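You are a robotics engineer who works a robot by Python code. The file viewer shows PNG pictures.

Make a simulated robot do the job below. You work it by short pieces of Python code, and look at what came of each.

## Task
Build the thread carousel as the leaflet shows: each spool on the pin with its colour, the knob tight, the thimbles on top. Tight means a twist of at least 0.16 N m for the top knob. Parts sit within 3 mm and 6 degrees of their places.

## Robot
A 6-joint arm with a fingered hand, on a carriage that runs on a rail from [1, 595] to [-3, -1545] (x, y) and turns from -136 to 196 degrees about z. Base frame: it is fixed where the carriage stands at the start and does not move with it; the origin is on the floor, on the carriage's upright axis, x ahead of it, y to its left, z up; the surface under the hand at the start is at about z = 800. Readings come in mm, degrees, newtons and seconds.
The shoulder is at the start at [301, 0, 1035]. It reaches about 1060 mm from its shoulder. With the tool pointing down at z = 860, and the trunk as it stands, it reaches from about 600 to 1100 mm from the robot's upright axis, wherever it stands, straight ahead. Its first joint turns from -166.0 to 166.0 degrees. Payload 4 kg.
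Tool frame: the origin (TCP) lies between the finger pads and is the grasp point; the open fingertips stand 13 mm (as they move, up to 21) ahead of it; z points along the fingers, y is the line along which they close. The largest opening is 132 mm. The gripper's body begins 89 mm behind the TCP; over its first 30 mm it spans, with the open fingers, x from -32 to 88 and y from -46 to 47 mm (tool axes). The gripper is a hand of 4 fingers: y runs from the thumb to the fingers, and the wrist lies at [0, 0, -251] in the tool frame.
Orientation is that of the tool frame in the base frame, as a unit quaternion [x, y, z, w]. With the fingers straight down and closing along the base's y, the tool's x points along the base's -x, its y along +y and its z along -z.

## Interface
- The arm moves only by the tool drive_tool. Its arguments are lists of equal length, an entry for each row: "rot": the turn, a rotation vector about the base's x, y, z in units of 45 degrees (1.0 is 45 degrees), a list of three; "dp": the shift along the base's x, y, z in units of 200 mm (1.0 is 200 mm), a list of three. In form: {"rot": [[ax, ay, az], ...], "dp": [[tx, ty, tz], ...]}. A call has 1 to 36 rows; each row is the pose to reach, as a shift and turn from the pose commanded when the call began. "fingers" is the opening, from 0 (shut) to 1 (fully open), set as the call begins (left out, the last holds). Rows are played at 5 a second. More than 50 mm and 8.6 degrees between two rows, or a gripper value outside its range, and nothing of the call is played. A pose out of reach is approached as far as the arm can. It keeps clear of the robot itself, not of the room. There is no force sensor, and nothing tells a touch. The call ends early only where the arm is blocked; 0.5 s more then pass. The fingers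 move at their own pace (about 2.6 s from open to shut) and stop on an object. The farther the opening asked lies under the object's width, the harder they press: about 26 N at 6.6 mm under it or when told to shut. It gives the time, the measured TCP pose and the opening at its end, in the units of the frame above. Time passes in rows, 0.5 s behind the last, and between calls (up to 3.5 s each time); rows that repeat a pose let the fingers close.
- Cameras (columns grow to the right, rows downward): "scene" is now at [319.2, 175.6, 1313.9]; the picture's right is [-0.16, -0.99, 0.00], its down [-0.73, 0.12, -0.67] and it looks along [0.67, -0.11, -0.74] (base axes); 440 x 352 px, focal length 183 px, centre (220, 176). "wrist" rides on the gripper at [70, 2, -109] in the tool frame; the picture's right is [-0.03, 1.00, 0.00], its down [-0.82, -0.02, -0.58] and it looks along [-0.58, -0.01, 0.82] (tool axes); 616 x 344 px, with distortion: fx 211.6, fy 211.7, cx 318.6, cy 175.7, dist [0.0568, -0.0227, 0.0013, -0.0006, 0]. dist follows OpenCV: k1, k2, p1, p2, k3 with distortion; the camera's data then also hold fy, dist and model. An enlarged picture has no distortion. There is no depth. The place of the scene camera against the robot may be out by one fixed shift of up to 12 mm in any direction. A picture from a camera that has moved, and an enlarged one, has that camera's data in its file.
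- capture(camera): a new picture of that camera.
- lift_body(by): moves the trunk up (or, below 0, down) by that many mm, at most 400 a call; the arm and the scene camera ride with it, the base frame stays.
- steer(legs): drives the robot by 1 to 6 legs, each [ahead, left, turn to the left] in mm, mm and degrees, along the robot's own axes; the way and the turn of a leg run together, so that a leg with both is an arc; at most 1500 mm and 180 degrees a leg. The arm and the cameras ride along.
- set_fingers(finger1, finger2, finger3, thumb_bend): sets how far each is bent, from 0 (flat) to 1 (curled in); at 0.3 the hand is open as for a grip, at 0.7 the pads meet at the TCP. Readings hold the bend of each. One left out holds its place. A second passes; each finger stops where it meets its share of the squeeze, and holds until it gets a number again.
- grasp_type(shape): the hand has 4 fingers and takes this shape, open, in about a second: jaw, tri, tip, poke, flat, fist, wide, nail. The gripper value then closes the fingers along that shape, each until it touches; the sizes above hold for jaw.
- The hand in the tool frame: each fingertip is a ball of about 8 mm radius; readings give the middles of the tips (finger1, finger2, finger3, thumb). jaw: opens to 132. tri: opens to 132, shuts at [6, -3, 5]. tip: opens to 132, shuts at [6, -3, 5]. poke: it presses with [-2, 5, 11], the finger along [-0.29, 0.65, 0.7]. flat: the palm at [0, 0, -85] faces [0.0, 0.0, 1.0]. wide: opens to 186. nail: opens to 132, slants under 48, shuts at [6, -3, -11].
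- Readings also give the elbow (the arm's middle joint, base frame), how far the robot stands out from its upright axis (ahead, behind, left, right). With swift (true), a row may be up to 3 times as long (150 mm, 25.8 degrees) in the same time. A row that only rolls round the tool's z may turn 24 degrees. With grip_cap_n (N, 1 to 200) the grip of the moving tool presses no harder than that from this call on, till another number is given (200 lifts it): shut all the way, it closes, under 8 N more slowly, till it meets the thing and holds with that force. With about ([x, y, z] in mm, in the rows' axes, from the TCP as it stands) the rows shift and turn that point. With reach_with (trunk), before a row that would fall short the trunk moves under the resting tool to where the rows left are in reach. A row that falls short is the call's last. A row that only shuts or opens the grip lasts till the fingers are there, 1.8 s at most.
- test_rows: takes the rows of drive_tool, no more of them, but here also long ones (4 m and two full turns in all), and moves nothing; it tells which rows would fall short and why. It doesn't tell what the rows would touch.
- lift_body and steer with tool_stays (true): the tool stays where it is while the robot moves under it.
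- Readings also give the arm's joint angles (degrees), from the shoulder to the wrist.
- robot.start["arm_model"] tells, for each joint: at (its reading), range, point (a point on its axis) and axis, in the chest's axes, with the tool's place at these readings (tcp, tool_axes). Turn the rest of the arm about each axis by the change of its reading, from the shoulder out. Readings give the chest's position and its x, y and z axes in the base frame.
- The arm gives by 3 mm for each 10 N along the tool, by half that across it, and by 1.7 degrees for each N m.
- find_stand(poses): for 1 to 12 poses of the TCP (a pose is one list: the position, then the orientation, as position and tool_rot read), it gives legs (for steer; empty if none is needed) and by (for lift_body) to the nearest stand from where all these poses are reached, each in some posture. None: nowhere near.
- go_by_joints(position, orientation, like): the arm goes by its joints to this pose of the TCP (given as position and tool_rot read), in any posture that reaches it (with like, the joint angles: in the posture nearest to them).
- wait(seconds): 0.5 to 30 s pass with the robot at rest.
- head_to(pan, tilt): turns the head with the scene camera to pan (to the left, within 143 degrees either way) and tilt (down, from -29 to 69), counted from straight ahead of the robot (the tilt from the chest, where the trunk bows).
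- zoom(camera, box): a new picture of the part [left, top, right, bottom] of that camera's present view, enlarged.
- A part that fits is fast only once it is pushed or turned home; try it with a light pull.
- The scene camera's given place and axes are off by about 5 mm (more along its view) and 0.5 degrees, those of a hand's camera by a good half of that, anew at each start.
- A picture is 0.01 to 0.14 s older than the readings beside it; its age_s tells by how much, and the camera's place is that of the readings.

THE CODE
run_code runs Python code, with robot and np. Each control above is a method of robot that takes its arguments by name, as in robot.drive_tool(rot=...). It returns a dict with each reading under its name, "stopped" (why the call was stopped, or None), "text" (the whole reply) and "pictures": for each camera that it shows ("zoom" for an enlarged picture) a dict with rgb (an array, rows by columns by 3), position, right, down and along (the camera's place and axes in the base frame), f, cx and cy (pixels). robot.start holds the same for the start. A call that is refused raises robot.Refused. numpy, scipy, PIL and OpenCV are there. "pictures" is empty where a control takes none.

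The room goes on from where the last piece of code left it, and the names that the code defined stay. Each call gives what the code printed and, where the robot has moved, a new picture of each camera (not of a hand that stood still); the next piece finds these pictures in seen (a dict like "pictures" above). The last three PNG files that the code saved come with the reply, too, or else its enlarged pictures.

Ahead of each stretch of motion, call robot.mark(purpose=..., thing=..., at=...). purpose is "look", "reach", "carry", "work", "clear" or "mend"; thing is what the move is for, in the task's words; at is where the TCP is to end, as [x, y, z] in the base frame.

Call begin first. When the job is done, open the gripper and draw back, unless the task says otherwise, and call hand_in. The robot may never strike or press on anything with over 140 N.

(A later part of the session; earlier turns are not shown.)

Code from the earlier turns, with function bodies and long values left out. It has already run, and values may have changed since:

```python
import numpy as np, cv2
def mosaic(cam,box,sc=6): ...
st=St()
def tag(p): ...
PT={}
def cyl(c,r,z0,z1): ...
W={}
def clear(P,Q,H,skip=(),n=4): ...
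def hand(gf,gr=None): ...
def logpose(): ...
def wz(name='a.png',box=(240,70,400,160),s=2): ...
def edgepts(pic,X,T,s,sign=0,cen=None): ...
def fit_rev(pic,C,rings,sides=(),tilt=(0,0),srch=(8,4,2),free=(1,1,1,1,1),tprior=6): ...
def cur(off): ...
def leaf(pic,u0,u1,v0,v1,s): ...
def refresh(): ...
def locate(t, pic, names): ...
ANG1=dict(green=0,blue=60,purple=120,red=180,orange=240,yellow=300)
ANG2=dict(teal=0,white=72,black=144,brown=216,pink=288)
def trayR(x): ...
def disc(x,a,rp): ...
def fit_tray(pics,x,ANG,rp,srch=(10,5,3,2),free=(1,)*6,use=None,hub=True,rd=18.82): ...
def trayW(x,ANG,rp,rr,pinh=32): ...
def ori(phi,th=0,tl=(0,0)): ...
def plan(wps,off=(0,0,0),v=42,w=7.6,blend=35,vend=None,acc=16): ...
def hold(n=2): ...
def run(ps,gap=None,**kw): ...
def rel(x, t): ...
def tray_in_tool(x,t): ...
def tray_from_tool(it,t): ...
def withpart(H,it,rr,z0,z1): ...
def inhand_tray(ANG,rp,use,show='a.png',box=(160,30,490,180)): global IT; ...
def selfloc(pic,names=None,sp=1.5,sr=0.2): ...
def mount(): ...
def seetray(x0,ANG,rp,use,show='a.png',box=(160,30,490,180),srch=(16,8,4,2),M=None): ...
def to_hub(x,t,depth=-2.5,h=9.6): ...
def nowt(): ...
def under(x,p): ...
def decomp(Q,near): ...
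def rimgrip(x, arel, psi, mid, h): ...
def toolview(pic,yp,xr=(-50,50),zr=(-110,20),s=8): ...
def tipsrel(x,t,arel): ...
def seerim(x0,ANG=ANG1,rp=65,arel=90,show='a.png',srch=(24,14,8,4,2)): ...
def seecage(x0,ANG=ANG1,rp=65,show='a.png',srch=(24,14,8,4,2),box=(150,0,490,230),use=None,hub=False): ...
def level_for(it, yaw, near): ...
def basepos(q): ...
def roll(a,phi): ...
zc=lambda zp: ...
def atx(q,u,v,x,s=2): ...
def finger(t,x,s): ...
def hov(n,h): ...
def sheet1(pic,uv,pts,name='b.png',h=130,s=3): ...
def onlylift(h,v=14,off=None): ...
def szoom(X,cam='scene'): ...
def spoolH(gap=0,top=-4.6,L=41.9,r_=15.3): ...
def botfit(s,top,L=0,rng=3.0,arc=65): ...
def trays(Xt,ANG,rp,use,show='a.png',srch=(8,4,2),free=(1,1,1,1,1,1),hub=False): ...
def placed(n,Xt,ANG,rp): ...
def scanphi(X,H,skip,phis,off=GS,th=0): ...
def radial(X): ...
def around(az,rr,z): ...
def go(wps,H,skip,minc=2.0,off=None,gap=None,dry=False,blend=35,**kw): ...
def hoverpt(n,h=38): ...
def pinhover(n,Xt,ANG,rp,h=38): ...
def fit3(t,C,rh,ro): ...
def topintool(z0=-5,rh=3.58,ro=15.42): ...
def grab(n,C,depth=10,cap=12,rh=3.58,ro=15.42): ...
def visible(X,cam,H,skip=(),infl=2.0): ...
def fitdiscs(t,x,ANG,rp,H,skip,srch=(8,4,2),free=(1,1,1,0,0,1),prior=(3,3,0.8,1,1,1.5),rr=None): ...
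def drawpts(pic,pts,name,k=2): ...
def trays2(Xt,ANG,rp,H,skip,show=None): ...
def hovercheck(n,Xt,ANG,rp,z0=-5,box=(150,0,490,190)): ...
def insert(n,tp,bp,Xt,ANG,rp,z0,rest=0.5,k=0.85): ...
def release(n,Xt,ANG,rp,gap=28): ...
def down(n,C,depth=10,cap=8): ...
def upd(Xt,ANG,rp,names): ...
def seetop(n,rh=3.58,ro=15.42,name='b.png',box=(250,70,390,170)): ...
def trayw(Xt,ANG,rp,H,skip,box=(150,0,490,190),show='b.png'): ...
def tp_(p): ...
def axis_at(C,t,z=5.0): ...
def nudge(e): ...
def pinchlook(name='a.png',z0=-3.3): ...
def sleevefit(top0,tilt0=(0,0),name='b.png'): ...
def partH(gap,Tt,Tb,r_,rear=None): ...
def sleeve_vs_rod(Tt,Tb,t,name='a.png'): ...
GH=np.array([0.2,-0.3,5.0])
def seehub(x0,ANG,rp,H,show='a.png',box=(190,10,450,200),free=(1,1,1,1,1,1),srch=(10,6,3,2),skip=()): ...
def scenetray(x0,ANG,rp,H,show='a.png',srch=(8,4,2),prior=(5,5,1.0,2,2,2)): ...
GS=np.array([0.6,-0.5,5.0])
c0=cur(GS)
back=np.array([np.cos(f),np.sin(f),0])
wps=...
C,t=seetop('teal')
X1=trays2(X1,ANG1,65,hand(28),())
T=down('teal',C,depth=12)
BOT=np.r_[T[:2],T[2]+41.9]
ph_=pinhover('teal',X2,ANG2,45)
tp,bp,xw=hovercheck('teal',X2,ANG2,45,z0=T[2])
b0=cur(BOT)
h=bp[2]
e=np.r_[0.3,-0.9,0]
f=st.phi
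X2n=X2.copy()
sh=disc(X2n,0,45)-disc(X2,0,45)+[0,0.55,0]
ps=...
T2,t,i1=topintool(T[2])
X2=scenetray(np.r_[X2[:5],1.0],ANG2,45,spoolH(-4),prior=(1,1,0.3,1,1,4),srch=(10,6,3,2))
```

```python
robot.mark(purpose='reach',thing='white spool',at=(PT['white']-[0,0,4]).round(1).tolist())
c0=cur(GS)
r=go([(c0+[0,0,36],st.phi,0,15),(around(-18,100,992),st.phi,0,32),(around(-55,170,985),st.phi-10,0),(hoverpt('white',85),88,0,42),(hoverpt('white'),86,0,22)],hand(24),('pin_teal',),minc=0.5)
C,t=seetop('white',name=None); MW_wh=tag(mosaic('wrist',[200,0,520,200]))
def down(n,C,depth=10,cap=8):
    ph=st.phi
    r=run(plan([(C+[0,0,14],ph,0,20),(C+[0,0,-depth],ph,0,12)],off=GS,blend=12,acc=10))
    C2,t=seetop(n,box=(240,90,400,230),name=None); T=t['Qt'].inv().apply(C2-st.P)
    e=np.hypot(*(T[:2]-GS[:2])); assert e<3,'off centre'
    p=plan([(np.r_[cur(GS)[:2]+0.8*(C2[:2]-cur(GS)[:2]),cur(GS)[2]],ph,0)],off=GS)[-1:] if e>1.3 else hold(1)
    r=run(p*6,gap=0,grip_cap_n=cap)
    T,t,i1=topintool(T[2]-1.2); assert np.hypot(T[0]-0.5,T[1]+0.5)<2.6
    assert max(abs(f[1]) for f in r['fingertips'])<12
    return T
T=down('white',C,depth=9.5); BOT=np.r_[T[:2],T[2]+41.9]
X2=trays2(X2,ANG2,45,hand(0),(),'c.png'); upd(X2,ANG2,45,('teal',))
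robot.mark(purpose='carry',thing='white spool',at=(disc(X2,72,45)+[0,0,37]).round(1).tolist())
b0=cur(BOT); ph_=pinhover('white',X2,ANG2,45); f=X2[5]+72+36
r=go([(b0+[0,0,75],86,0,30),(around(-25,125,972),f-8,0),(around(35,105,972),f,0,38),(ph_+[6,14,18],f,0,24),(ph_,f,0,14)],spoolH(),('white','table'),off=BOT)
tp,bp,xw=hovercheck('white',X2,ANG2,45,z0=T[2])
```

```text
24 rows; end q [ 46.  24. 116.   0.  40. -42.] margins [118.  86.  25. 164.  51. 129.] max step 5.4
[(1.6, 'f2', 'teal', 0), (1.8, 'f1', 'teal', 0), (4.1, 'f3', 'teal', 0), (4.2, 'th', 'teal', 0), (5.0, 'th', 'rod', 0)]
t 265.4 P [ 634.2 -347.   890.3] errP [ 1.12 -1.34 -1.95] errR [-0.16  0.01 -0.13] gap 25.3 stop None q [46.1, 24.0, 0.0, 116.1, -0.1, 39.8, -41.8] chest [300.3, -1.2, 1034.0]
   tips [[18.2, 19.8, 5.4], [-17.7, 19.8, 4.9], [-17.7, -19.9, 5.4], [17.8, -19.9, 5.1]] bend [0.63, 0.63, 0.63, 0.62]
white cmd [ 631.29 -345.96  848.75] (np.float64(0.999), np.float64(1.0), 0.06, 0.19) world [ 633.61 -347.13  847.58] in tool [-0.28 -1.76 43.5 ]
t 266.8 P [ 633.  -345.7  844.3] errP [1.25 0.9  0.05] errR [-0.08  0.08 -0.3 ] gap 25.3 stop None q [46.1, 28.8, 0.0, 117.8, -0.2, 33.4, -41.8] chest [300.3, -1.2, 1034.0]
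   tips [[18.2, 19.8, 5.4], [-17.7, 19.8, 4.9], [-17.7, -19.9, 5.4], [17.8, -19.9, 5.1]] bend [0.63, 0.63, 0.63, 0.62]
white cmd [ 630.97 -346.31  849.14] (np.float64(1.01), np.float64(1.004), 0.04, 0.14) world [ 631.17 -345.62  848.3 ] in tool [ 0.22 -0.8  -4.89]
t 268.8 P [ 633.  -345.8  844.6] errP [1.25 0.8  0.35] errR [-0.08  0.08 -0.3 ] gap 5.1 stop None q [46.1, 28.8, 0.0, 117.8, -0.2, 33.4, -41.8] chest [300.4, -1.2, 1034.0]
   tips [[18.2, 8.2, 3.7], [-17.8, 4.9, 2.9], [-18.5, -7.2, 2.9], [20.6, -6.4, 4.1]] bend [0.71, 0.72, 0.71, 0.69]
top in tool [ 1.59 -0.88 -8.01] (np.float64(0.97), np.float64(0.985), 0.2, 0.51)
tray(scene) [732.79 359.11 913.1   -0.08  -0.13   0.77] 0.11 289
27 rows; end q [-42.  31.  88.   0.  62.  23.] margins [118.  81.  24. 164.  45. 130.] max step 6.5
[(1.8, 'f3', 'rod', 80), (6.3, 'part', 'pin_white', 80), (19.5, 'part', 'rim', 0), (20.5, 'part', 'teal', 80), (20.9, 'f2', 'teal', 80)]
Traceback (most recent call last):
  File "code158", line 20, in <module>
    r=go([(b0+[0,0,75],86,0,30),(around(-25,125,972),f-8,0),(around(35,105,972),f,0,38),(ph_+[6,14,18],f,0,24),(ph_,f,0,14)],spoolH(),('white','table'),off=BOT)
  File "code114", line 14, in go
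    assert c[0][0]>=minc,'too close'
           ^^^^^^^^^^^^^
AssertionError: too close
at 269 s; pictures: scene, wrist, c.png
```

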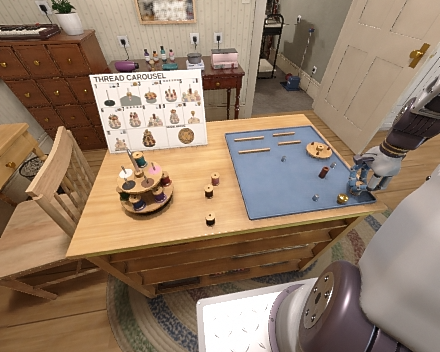

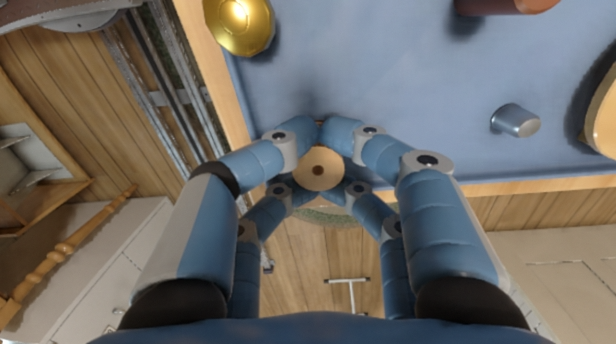

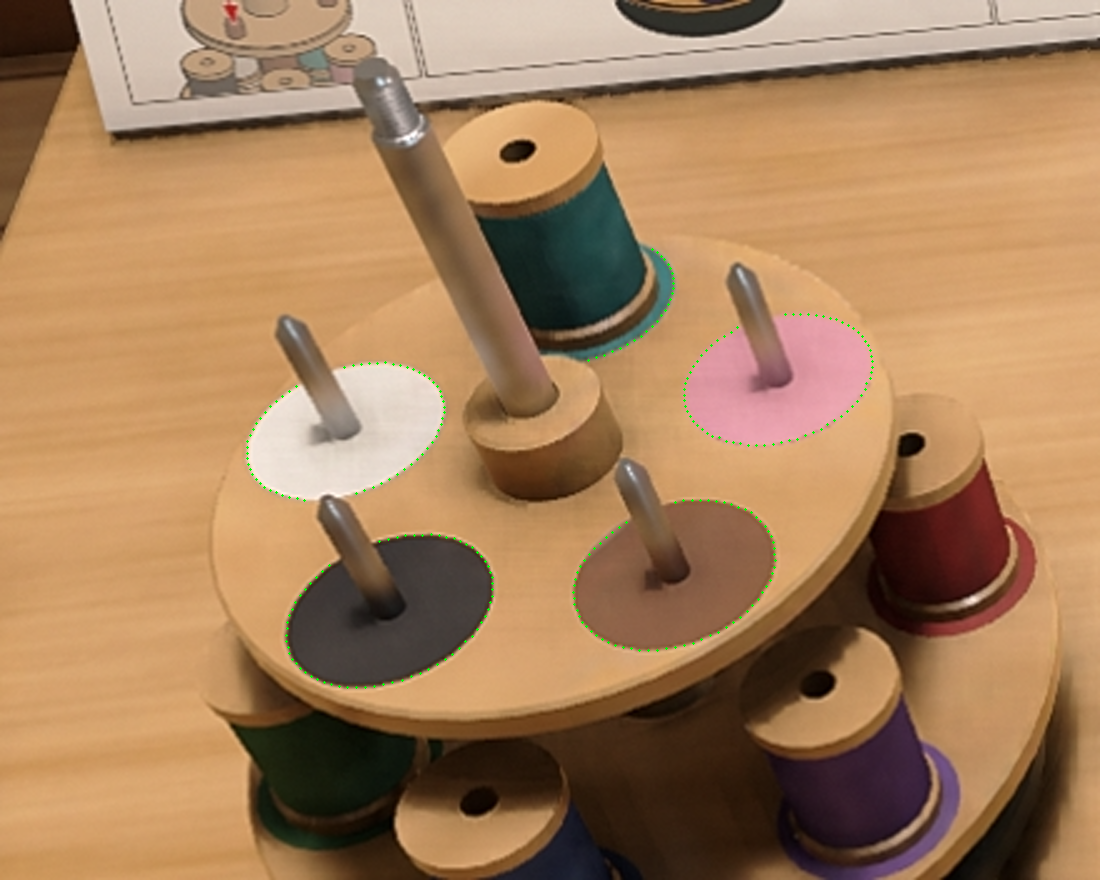

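```python
def bestphi(n,base,rng=range(-10,11,2),gap=22):
    out=[]
    for d in rng:
        Q=ori(base+d); P=disc(X2,ANG2[n],45)-Q.apply(BOT)
        c=clear(P,Q,hand(gap),skip=('pin_'+n,n,'tray2'),n=2); out.append((d,c))
    for o in out: print(o)
bestphi('white',X2[5]+108,range(-10,3,2))
f=X2[5]+72+31
r=go([(b0+[0,0,75],86,0,30),(around(-25,125,972),f-8,0),(around(35,105,972),f,0,38),(ph_+[6,14,18],f,0,24),(ph_,f,0,14)],spoolH(),('white','table'),off=BOT)
tp,bp,xw=hovercheck('white',X2,ANG2,45,z0=T[2])
```

```text
(-10, [(2.8, 'f2', 'teal'), (7.0, 'f3', 'rod')])
(-8, [(3.8, 'f2', 'teal'), (6.2, 'f3', 'rod')])
(-6, [(4.6, 'f2', 'teal'), (5.3, 'f3', 'rod')])
(-4, [(4.5, 'f3', 'rod'), (5.5, 'f2', 'teal')])
(-2, [(3.5, 'f3', 'rod'), (6.2, 'f2', 'teal')])
(0, [(2.5, 'f3', 'rod'), (6.9, 'f2', 'teal')])
(2, [(1.5, 'f3', 'rod'), (7.7, 'f2', 'teal')])
27 rows; end q [-42.  30.  88.   0.  62.  28.] margins [118.  81.  24. 164.  45. 130.] max step 6.5
[(3.9, 'f3', 'rod', 80), (6.2, 'part', 'pin_white', 80), (19.5, 'part', 'rim', 0), (20.7, 'part', 'teal', 80), (20.9, 'f2', 'teal', 80)]
t 274.6 P [745.8 401.  987.7] errP [-0.59  1.12  2.74] errR [-0.09  0.07 -0.12] gap 5.1 stop None q [-41.9, 30.4, 0.0, 87.8, -0.1, 61.8, 28.4] chest [300.3, -1.2, 1034.0]
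   tips [[17.8, 6.4, 3.3], [-18.0, 4.3, 3.2], [-18.5, -7.2, 2.9], [20.6, -6.4, 4.1]] bend [0.71, 0.72, 0.71, 0.69]
top in tool [ 1.28 -0.73 -7.67] (np.float64(0.992), np.float64(1.007), 0.23, 0.45)
tray(cmd) [732.68 357.8  911.4   -0.08  -0.13   1.03] 0.09 73 tracking [0.11 1.31 1.71]
top-pin [-0.43  0.12 81.26] bottom-pin (scene) [-0.58 -0.78 39.36] 19.9 top by reading [-1.34 -0.01 82.3 ]
at 275 s; pictures: scene, wrist, b.png, a.png
```

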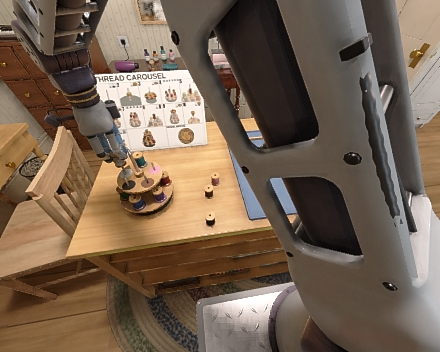

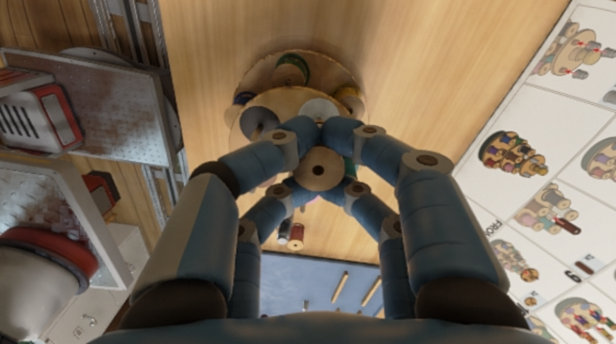

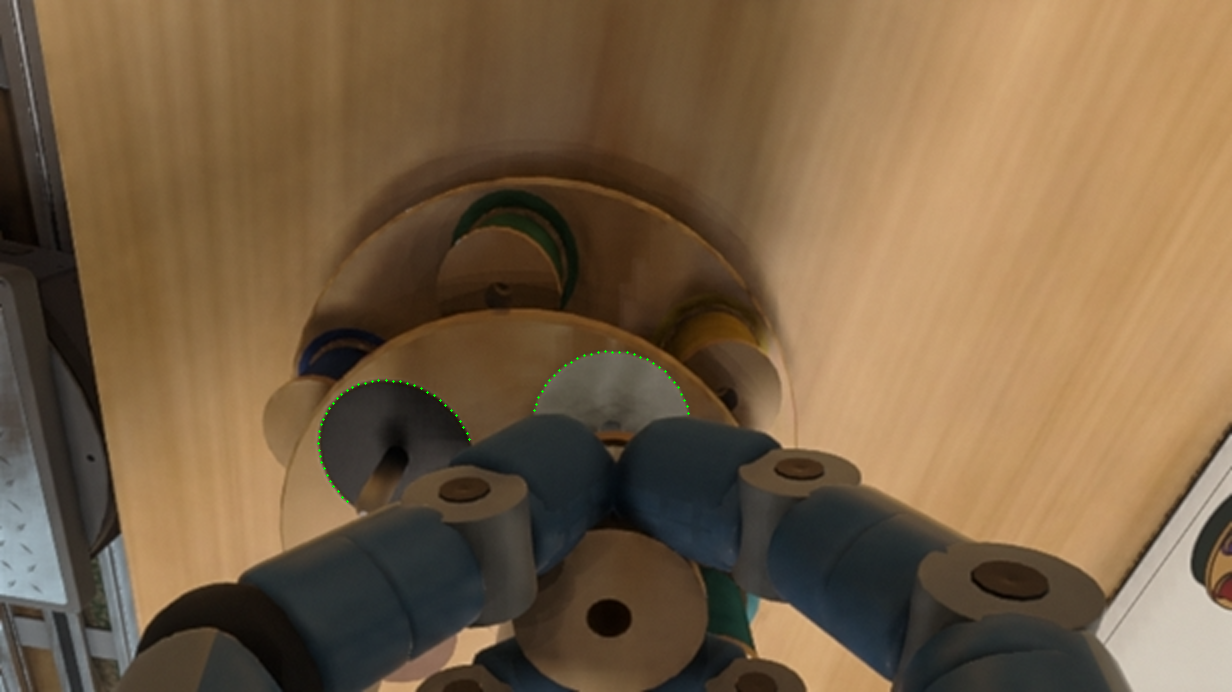

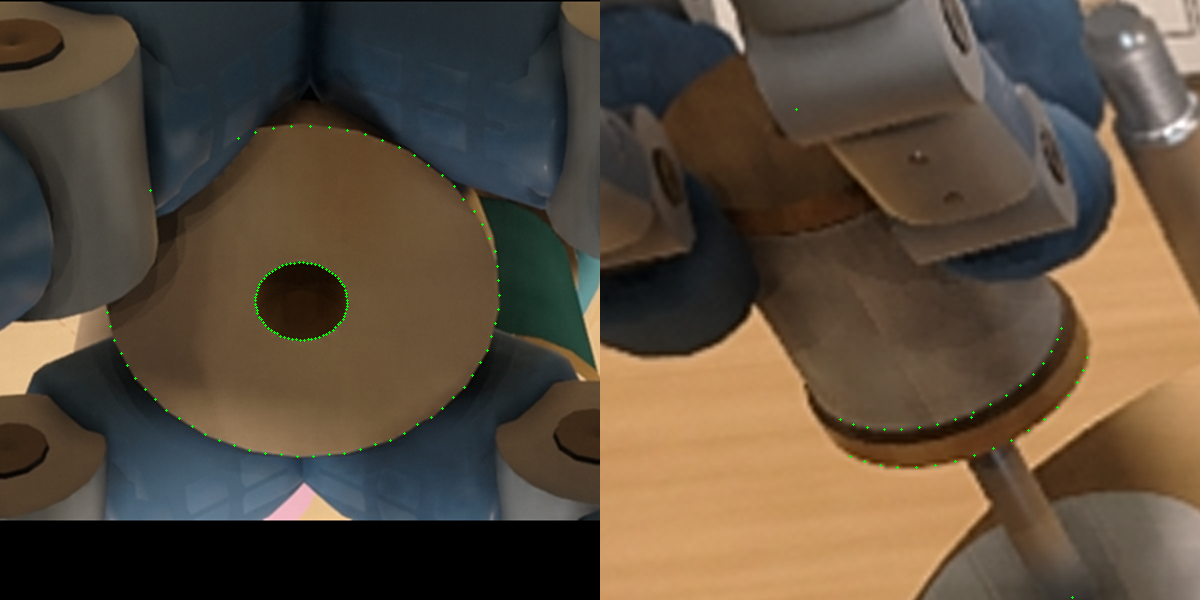

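```python
def insert(n,tp,bp,Xt,ANG,rp,z0,rest=0.5,k=0.85):
    b0=cur(BOT); e=np.r_[k*(bp[:2]*0.8+tp[:2]*0.2),0]; h=bp[2]
    assert np.hypot(*e[:2])<3.2
    ps=plan([(b0-e-[0,0,h-34],st.phi,st.th,4,st.tl),(b0-e-[0,0,h-25],st.phi,st.th,5,st.tl),(b0-e-[0,0,h-rest],st.phi,st.th,10,st.tl)],off=BOT,blend=1.5,acc=5,vend=1)
    r=run(ps); assert not r['stopped']
    T,t,i1=topintool(z0)
    assert abs(T[2]-z0)<2.5,'spool moved in the hand'
d=insert('white',tp,bp,X2,ANG2,45,-7.7); release('white',X2,ANG2,45,gap=24)
z=wz('c.png',box=(220,70,420,230),s=1)
robot.mark(purpose='reach',thing='black spool',at=(PT['black']-[0,0,4]).round(1).tolist())
c0=cur(GS)
r=go([(c0+[0,0,36],st.phi,0,15),(around(85,88,992),st.phi,0,30),(around(150,105,992),st.phi+5,0),(around(200,125,985),st.phi+10,0),(hoverpt('black',85),120,0,42),(hoverpt('black'),120,0,22)],hand(24),('pin_white',),minc=0.3)
C,t=seetop('black',name=None)
T=down('black',C,depth=9.5); BOT=np.r_[T[:2],T[2]+41.9]
X2=trays2(X2,ANG2,45,hand(0),(),'c.png'); upd(X2,ANG2,45,('teal','white'))
bestphi('black',X2[5]+144-33,range(-6,7,3)); bestphi('black',X2[5]+144+33,range(-6,7,3))
```

```text
t 276.4 P [747.1 401.6 946.4] errP [0.24 1.21 0.31] errR [-0.09  0.07 -0.12] gap 5.0 stop None q [-42.0, 32.9, 0.0, 90.0, -0.1, 57.1, 28.5] chest [300.3, -1.2, 1034.0]
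   tips [[17.8, 6.4, 3.3], [-18.0, 4.3, 3.2], [-18.5, -7.2, 2.9], [19.7, -6.0, 4.2]] bend [0.71, 0.72, 0.71, 0.69]
top in tool [ 1.86 -0.32 -8.69] (np.float64(0.986), np.float64(0.992), 0.22, 0.51)
t 277.6 P [747.  401.6 946. ] errP [ 0.14  1.21 -0.09] errR [-0.09  0.07 -0.12] gap 23.5 stop None q [-42.0, 32.9, 0.0, 90.1, -0.1, 57.1, 28.5] chest [300.3, -1.2, 1034.0]
   tips [[17.9, 20.9, 6.5], [-18.2, 20.2, 4.2], [-17.7, -19.6, 6.6], [17.3, -20.6, 5.5]] bend [0.62, 0.63, 0.63, 0.63]
15 rows; end q [-29.  11. 139.  -0.  30.  -1.] margins [115.  86.   8. 164.  50. 140.] max step 7.7
[(1.5, 'th', 'white', 0), (2.0, 'f1', 'white', 0), (3.9, 'f3', 'white', 0), (4.4, 'f2', 'white', 0), (4.8, 'f2', 'teal', 0)]
t 281.1 P [602.9 162.9 887.3] errP [0.88 0.08 1.21] errR [-0.16 -0.04 -0.26] gap 23.5 stop None q [-28.4, 11.1, 0.0, 138.9, 0.0, 30.1, -1.3] chest [300.3, -1.2, 1034.0]
   tips [[17.9, 20.9, 6.5], [-18.2, 20.2, 4.2], [-18.1, -20.4, 4.8], [17.7, -20.1, 4.9]] bend [0.62, 0.63, 0.63, 0.63]
black cmd [601.26 162.7  842.59] (np.float64(0.997), np.float64(0.971), 0.05, 0.69) world [602.94 162.74 842.4 ] in tool [ 0.24 -0.58 43.5 ]
t 282.4 P [604.  162.3 838.8] errP [ 2.   -0.13  0.71] errR [-0.1   0.06 -0.41] gap 23.5 stop None q [-28.1, 18.1, 0.0, 140.5, 0.0, 21.5, -1.5] chest [300.4, -1.2, 1034.0]
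   tips [[17.9, 20.9, 6.5], [-18.2, 20.2, 4.2], [-18.1, -20.4, 4.8], [17.7, -20.1, 4.9]] bend [0.62, 0.63, 0.63, 0.63]
black cmd [599.99 163.5  842.13] (np.float64(1.007), np.float64(1.004), 0.09, 0.14) world [602.29 163.76 843.08] in tool [ 1.92 -1.21 -4.05]
t 283.9 P [602.2 161.6 838.4] errP [ 1.22 -1.47  0.31] errR [-0.1   0.06 -0.41] gap 4.4 stop None q [-28.3, 18.0, 0.0, 140.7, 0.0, 21.4, -1.3] chest [300.4, -1.2, 1034.0]
   tips [[18.1, 4.7, 3.9], [-18.3, 6.5, 4.2], [-17.8, -6.8, 3.7], [19.8, -7.8, 3.6]] bend [0.71, 0.71, 0.71, 0.69]
top in tool [-0.12 -1.22 -6.86] (np.float64(0.976), np.float64(0.988), 0.19, 0.45)
tray(scene) [732.75 358.68 913.1   -0.08  -0.13   0.34] 0.15 266
(-6, [(0.7, 'f1', 'white'), (2.5, 'f2', 'rod')])
(-3, [(2.2, 'f2', 'white'), (2.3, 'f1', 'white')])
(0, [(0.5, 'f2', 'white'), (4.1, 'f1', 'white')])
(3, [(-0.9, 'f2', 'white'), (5.9, 'f1', 'white')])
(6, [(-2.0, 'f2', 'white'), (7.8, 'f1', 'white')])
(-6, [(5.0, 'f2', 'white'), (7.9, 'f3', 'rod')])
(-3, [(6.3, 'f2', 'white'), (6.7, 'f3', 'rod')])
(0, [(5.5, 'f3', 'rod'), (7.5, 'f2', 'white')])
(3, [(4.0, 'f3', 'rod'), (8.7, 'f2', 'white')])
(6, [(2.5, 'f3', 'rod'), (9.9, 'f2', 'white')])
at 284 s; pictures: scene, wrist, c.png
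```

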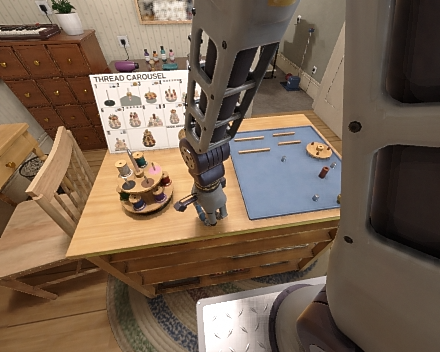

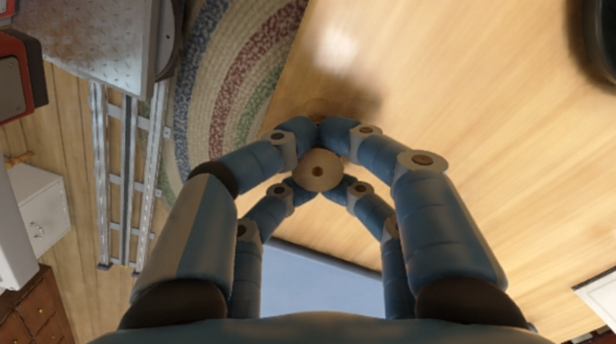

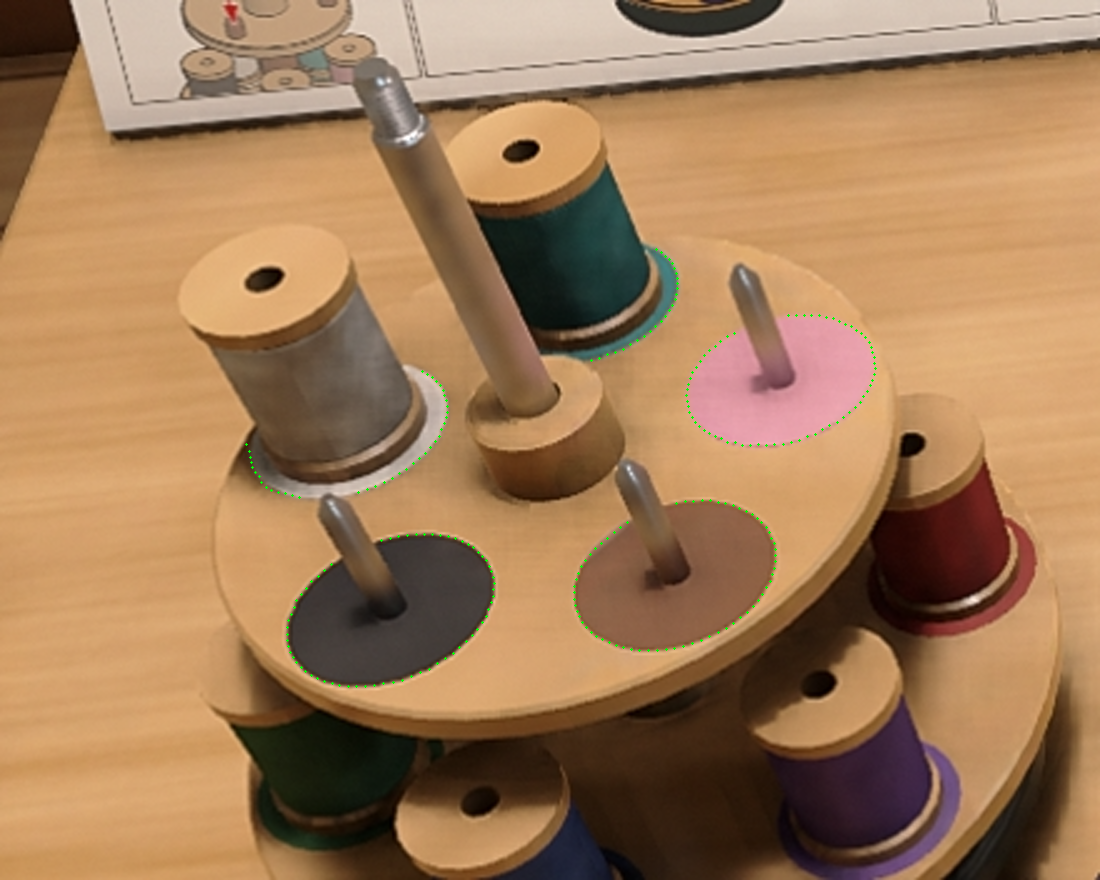

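```python
robot.mark(purpose='carry',thing='black spool',at=(disc(X2,144,45)+[0,0,36]).round(1).tolist())
b0=cur(BOT); ph_=pinhover('black',X2,ANG2,45); f=X2[5]+144+31
r=go([(b0+[0,0,70],126,0,30),(around(192,125,968),f-10,0),(ph_+[-16,2,18],f,0,24),(ph_,f,0,14)],spoolH(),('black','table'),off=BOT)
tp,bp,xw=hovercheck('black',X2,ANG2,45,z0=T[2])
```

```text
14 rows; end q [-44.  25.  98.   0.  58. -41.] margins [117.  92.   7. 164.  56. 131.] max step 5.3
[(6.7, 'f3', 'rod', 41), (7.8, 'part', 'pin_black', 41), (23.4, 'f2', 'white', 41), (23.4, 'part', 'white', 41), (23.9, 'f2', 'rod', 41)]
t 287.1 P [696.7 386.9 985.4] errP [ 1.47  1.67 -0.63] errR [ 0.11 -0.12 -0.04] gap 4.2 stop None q [-44.3, 24.5, 0.0, 97.6, 0.0, 57.8, -40.9] chest [300.3, -1.2, 1034.0]
   tips [[18.1, 4.7, 3.9], [-18.3, 6.5, 4.2], [-17.8, -6.8, 3.7], [19.8, -7.8, 3.6]] bend [0.71, 0.71, 0.71, 0.69]
top in tool [-0.18 -1.17 -6.9 ] (np.float64(0.991), np.float64(1.003), 0.14, 0.37)
tray(cmd) [732.2  357.38 911.4   -0.08  -0.13   0.17] 0.11 72 tracking [0.55 1.31 1.7 ]
top-pin [-0.43  0.33 81.65] bottom-pin (scene) [-0.88  0.93 39.75] 15.7 top by reading [ 0.57  0.79 79.31]
at 287 s; pictures: scene, wrist, b.png, a.png
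```

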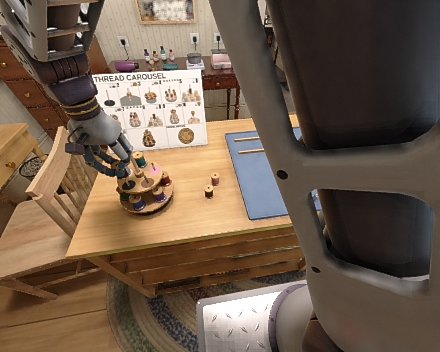

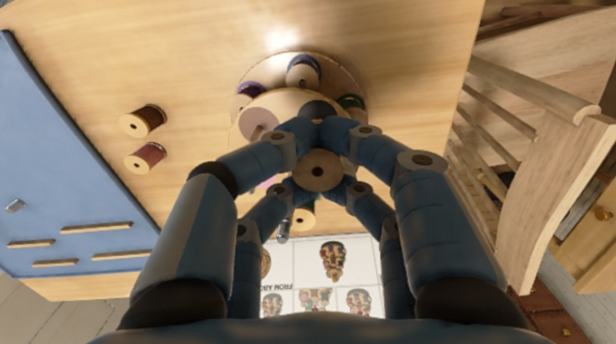

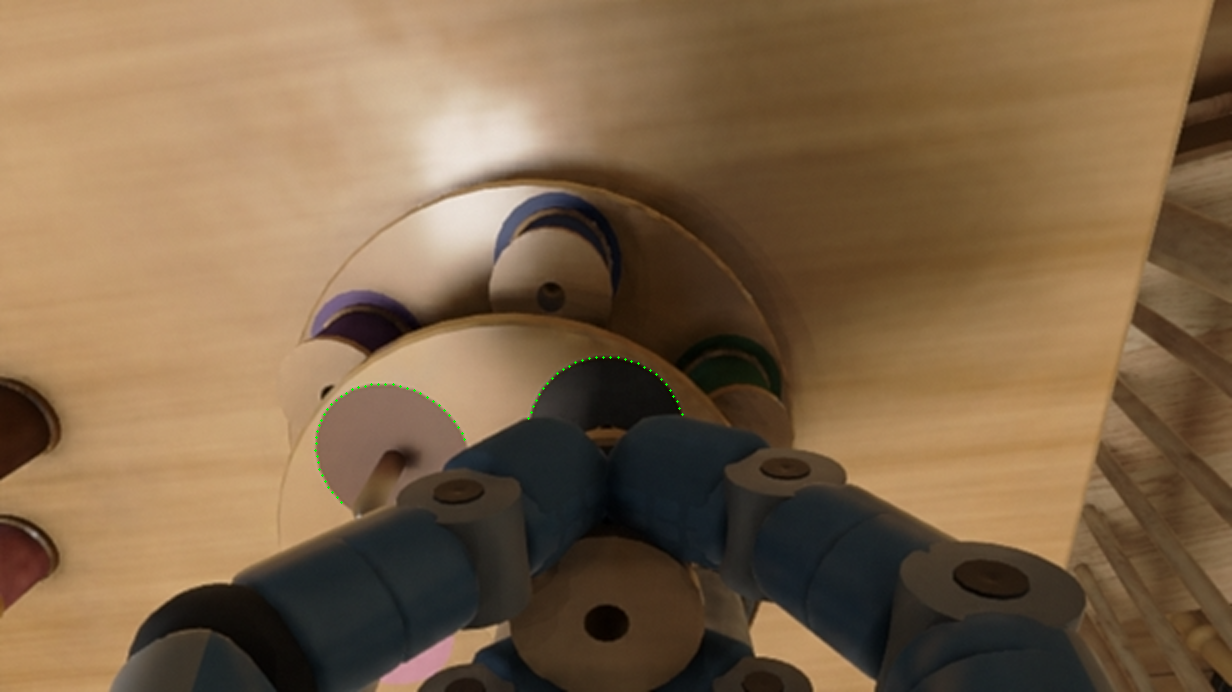

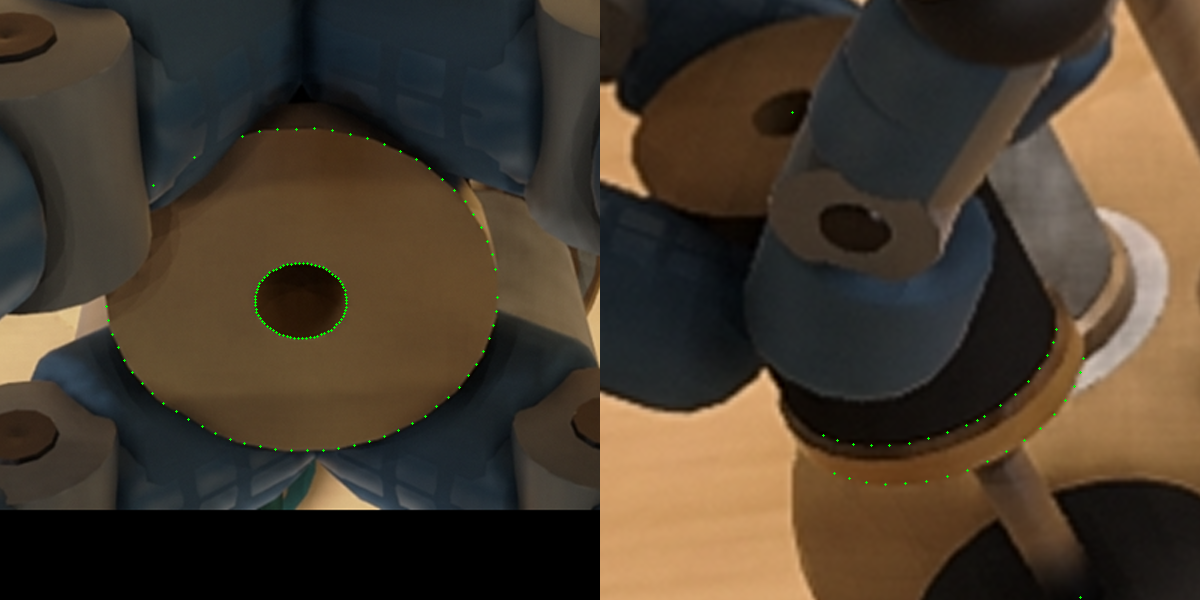

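```python
d=insert('black',np.array([-0.1,0.4,81]),np.array([-0.35,1.25,39.1]),X2,ANG2,45,-6.9); release('black',X2,ANG2,45,gap=24)
print(scanphi(PT['brown']-[0,0,10],hand(24),('brown','table'),range(120,260,10)))
robot.mark(purpose='reach',thing='brown spool',at=(PT['brown']-[0,0,4]).round(1).tolist())
c0=cur(GS)
r=go([(c0+[0,0,36],st.phi,0,15),(around(160,90,992),st.phi,0,30),(around(210,120,985),st.phi,0),(hoverpt('brown',85),165,0,42),(hoverpt('brown'),165,0,22)],hand(24),('pin_black',),minc=0.3)
C,t=seetop('brown')
X2=trays2(X2,ANG2,45,hand(0),(),'c.png'); upd(X2,ANG2,45,('teal','white','black'))
```

```text
t 288.8 P [697.6 385.8 947.9] errP [2.11 1.48 0.47] errR [ 0.11 -0.12 -0.04] gap 4.2 stop None q [-44.2, 27.0, 0.0, 100.2, -0.1, 52.7, -41.0] chest [300.3, -1.2, 1034.0]
   tips [[18.1, 4.7, 3.9], [-18.3, 6.5, 4.2], [-17.8, -6.8, 3.7], [18.5, -7.0, 3.3]] bend [0.71, 0.71, 0.71, 0.69]
top in tool [-0.24 -1.09 -6.85] (np.float64(0.992), np.float64(1.003), 0.16, 0.42)
t 289.9 P [697.6 385.9 947.7] errP [2.11 1.58 0.27] errR [ 0.11 -0.12 -0.04] gap 25.2 stop None q [-44.2, 27.0, 0.0, 100.2, 0.0, 52.6, -41.0] chest [300.3, -1.2, 1034.0]
   tips [[18.4, 20.2, 4.7], [-18.0, 20.3, 4.7], [-17.8, -20.8, 6.4], [18.0, -20.4, 4.7]] bend [0.63, 0.63, 0.62, 0.62]
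[(120, 9.9, 'f2', 'pink'), (130, 14.8, 'f2', 'pink'), (140, 18.8, 'f2', 'pink'), (150, 23.1, 'f2', 'pink'), (160, 19.4, 'f3', 'pink'), (170, 15.6, 'f3', 'pink'), (180, 10.8, 'f3', 'pink'), (190, 6.2, 'f3', 'pink'), (200, 2.6, 'f3', 'pink'), (210, 1.2, 'f3', 'pink'), (220, 1.8, 'f3', 'pink'), (230, 4.4, 'f3', 'pink'), (240, 9.0, 'f3', 'pink'), (250, 5.0, 'th', 'pink')]
13 rows; end q [-21.  20. 124.   0.  36. -54.] margins [116.  92.  23. 164.  58. 118.] max step 6.3
[(2.0, 'f2', 'black', 0), (2.9, 'f1', 'black', 0), (3.0, 'f3', 'black', 0), (3.8, 'th', 'black', 0), (7.0, 'f3', 'rod', 0)]
t 293.0 P [706.5 155.2 887.8] errP [ 1.04 -0.71  1.7 ] errR [ 0.08 -0.24 -0.29] gap 24.8 stop None q [-20.9, 19.7, 0.0, 124.4, 0.0, 35.6, -53.9] chest [300.4, -1.2, 1034.0]
   tips [[18.4, 20.2, 4.7], [-18.0, 20.3, 4.7], [-17.9, -20.0, 4.5], [18.0, -20.4, 4.7]] bend [0.63, 0.63, 0.63, 0.62]
brown cmd [703.88 156.42 842.6 ] (np.float64(0.998), np.float64(0.961), 0.15, 0.53) world [705.76 156.28 844.51] in tool [ 1.77 -0.05 43.5 ]
tray(scene) [732.97 358.44 913.1   -0.08  -0.13   0.57] 0.15 224
at 293 s; pictures: scene, wrist, b.png, c.png
```

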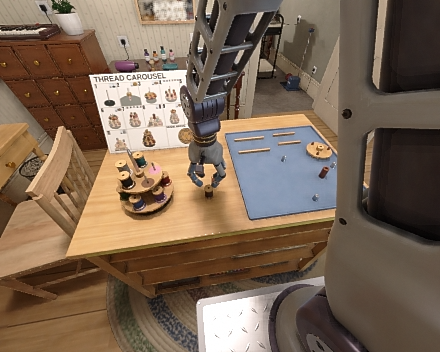

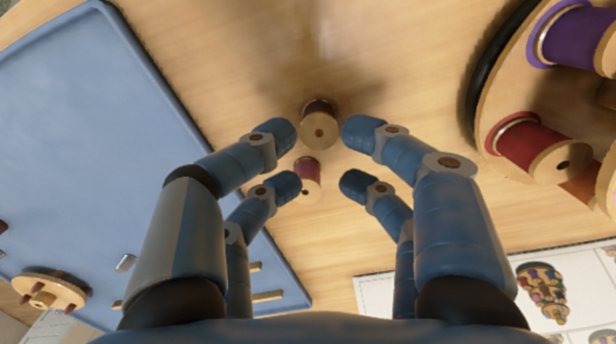

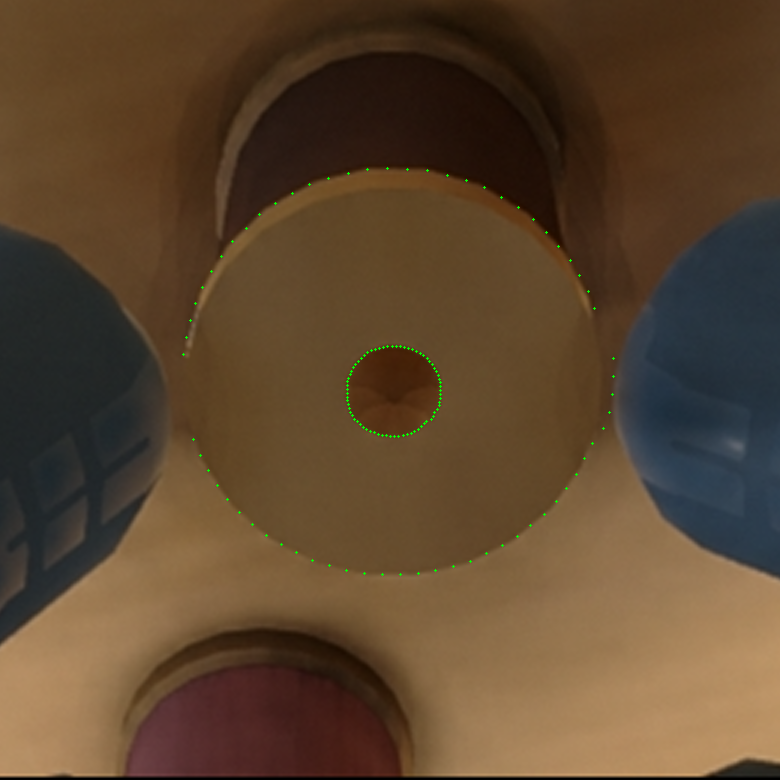

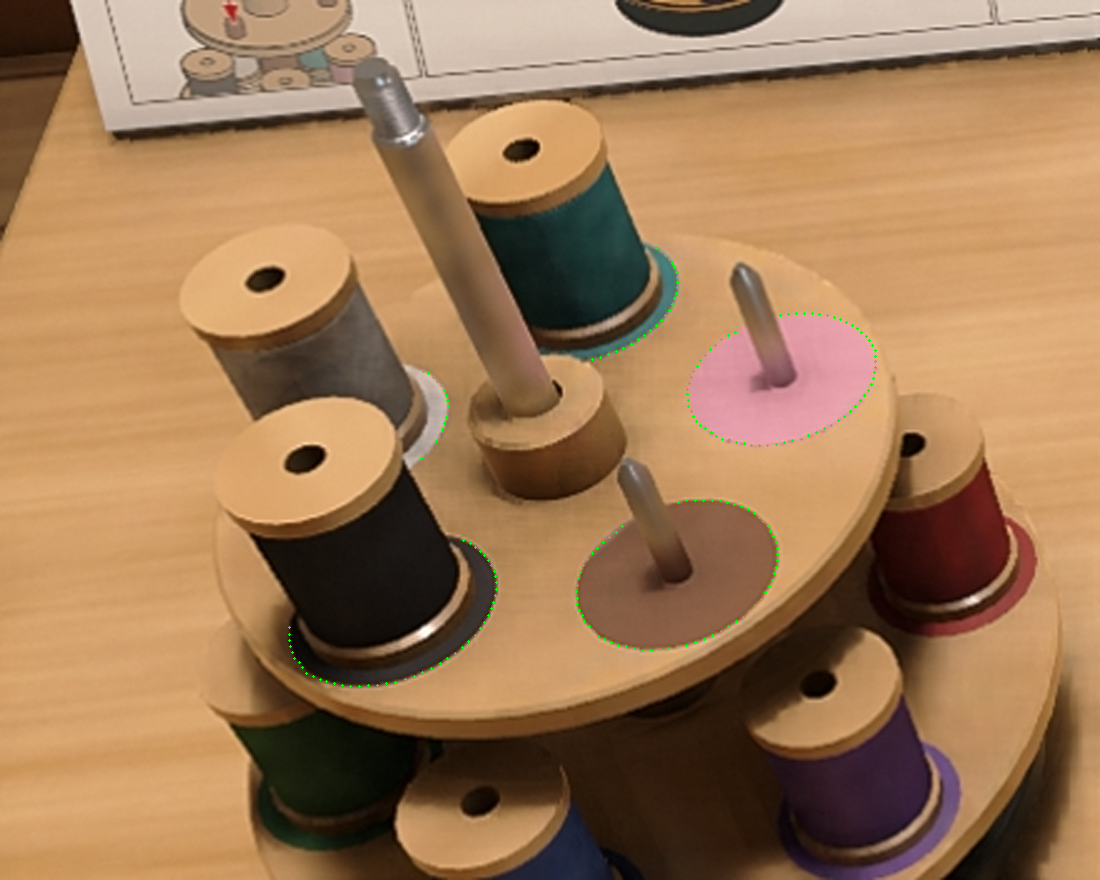

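```python
T=down('brown',C,depth=9); BOT=np.r_[T[:2],T[2]+41.9]
def autophi(n,base,gap=22):
    out=[]
    for d in np.arange(-8,8.1,1):
        Q=ori(base+d); P=disc(X2,ANG2[n],45)-Q.apply(BOT)
        c=clear(P,Q,hand(gap),skip=('pin_'+n,n,'tray2'),n=3); out.append((c[0][0],base+d,c))
    b=max(out); print(b); return b[1]
f=autophi('brown',X2[5]+216-35)
robot.mark(purpose='carry',thing='brown spool',at=(disc(X2,216,45)+[0,0,36]).round(1).tolist())
b0=cur(BOT); ph_=pinhover('brown',X2,ANG2,45)
r=go([(b0+[0,0,75],167,0,30),(around(240,125,966),f-3,0),(ph_+[-11,-11,18],f,0,24),(ph_,f,0,14)],spoolH(),('brown','table'),off=BOT,minc=1.5)
tp,bp,xw=hovercheck('brown',X2,ANG2,45,z0=T[2])
```

```text
t 294.3 P [706.5 155.9 838.9] errP [ 1.91 -0.85  0.3 ] errR [-0.01 -0.11 -0.29] gap 24.8 stop None q [-21.1, 25.4, 0.0, 126.0, 0.0, 28.5, -53.7] chest [300.4, -1.2, 1033.9]
   tips [[18.4, 20.2, 4.7], [-18.0, 20.3, 4.7], [-17.9, -20.0, 4.5], [18.0, -20.4, 4.7]] bend [0.63, 0.63, 0.63, 0.62]
brown cmd [703.91 156.18 842.58] (np.float64(1.139), np.float64(0.979), 0.28, 0.63) world [705.1  154.95 841.13] in tool [ 0.5  -0.72 -3.99]
t 296.7 P [706.4 155.9 839.4] errP [ 1.81 -0.85  0.8 ] errR [ 0.1  -0.13 -0.29] gap 1.9 stop None q [-21.1, 25.3, 0.0, 126.0, 0.0, 28.5, -53.7] chest [300.4, -1.2, 1034.0]
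   tips [[17.9, 7.7, 3.8], [-17.9, 4.6, 3.5], [-17.5, -5.1, 3.8], [18.6, -6.8, 3.7]] bend [0.71, 0.72, 0.71, 0.7]
top in tool [ 1.38 -0.36 -6.11] (np.float64(0.979), np.float64(0.995), 0.36, 0.6)
(2.9, np.float64(182.56800339995397), [(2.9, 'f2', 'black'), (3.3, 'f2', 'rod'), (3.5, 'f1', 'black')])
11 rows; end q [-40.  20. 104.   0.  56. -53.] margins [124.  94.  22. 164.  58. 117.] max step 4.6
[(4.0, 'f2', 'rod', 32), (8.7, 'part', 'pin_brown', 32), (18.6, 'f3', 'pink', 0), (22.8, 'part', 'black', 32), (24.6, 'part', 'rod', 32)]
t 299.3 P [699.4 331.2 986.6] errP [ 2.21 -0.02 -0.26] errR [ 0.    0.   -0.28] gap 1.2 stop None q [-39.8, 20.5, 0.0, 104.1, 0.0, 55.4, -52.5] chest [300.3, -1.2, 1034.0]
   tips [[17.9, 7.7, 3.8], [-17.5, 4.0, 3.6], [-17.5, -5.1, 3.8], [19.4, -5.9, 3.6]] bend [0.71, 0.72, 0.71, 0.7]
top in tool [ 1.46 -0.08 -6.42] (np.float64(0.99), np.float64(0.999), 0.16, 0.4)
tray(cmd) [730.73 357.73 913.67  -0.08  -0.13   0.53] 0.11 73 tracking [ 2.24  0.72 -0.57]
top-pin [ 1.16  0.15 79.65] bottom-pin (scene) [ 1.46 -0.6  37.75] 14.5 top by reading [ 1.11 -0.57 79.96]
at 299 s; pictures: scene, wrist, b.png, a.png
```

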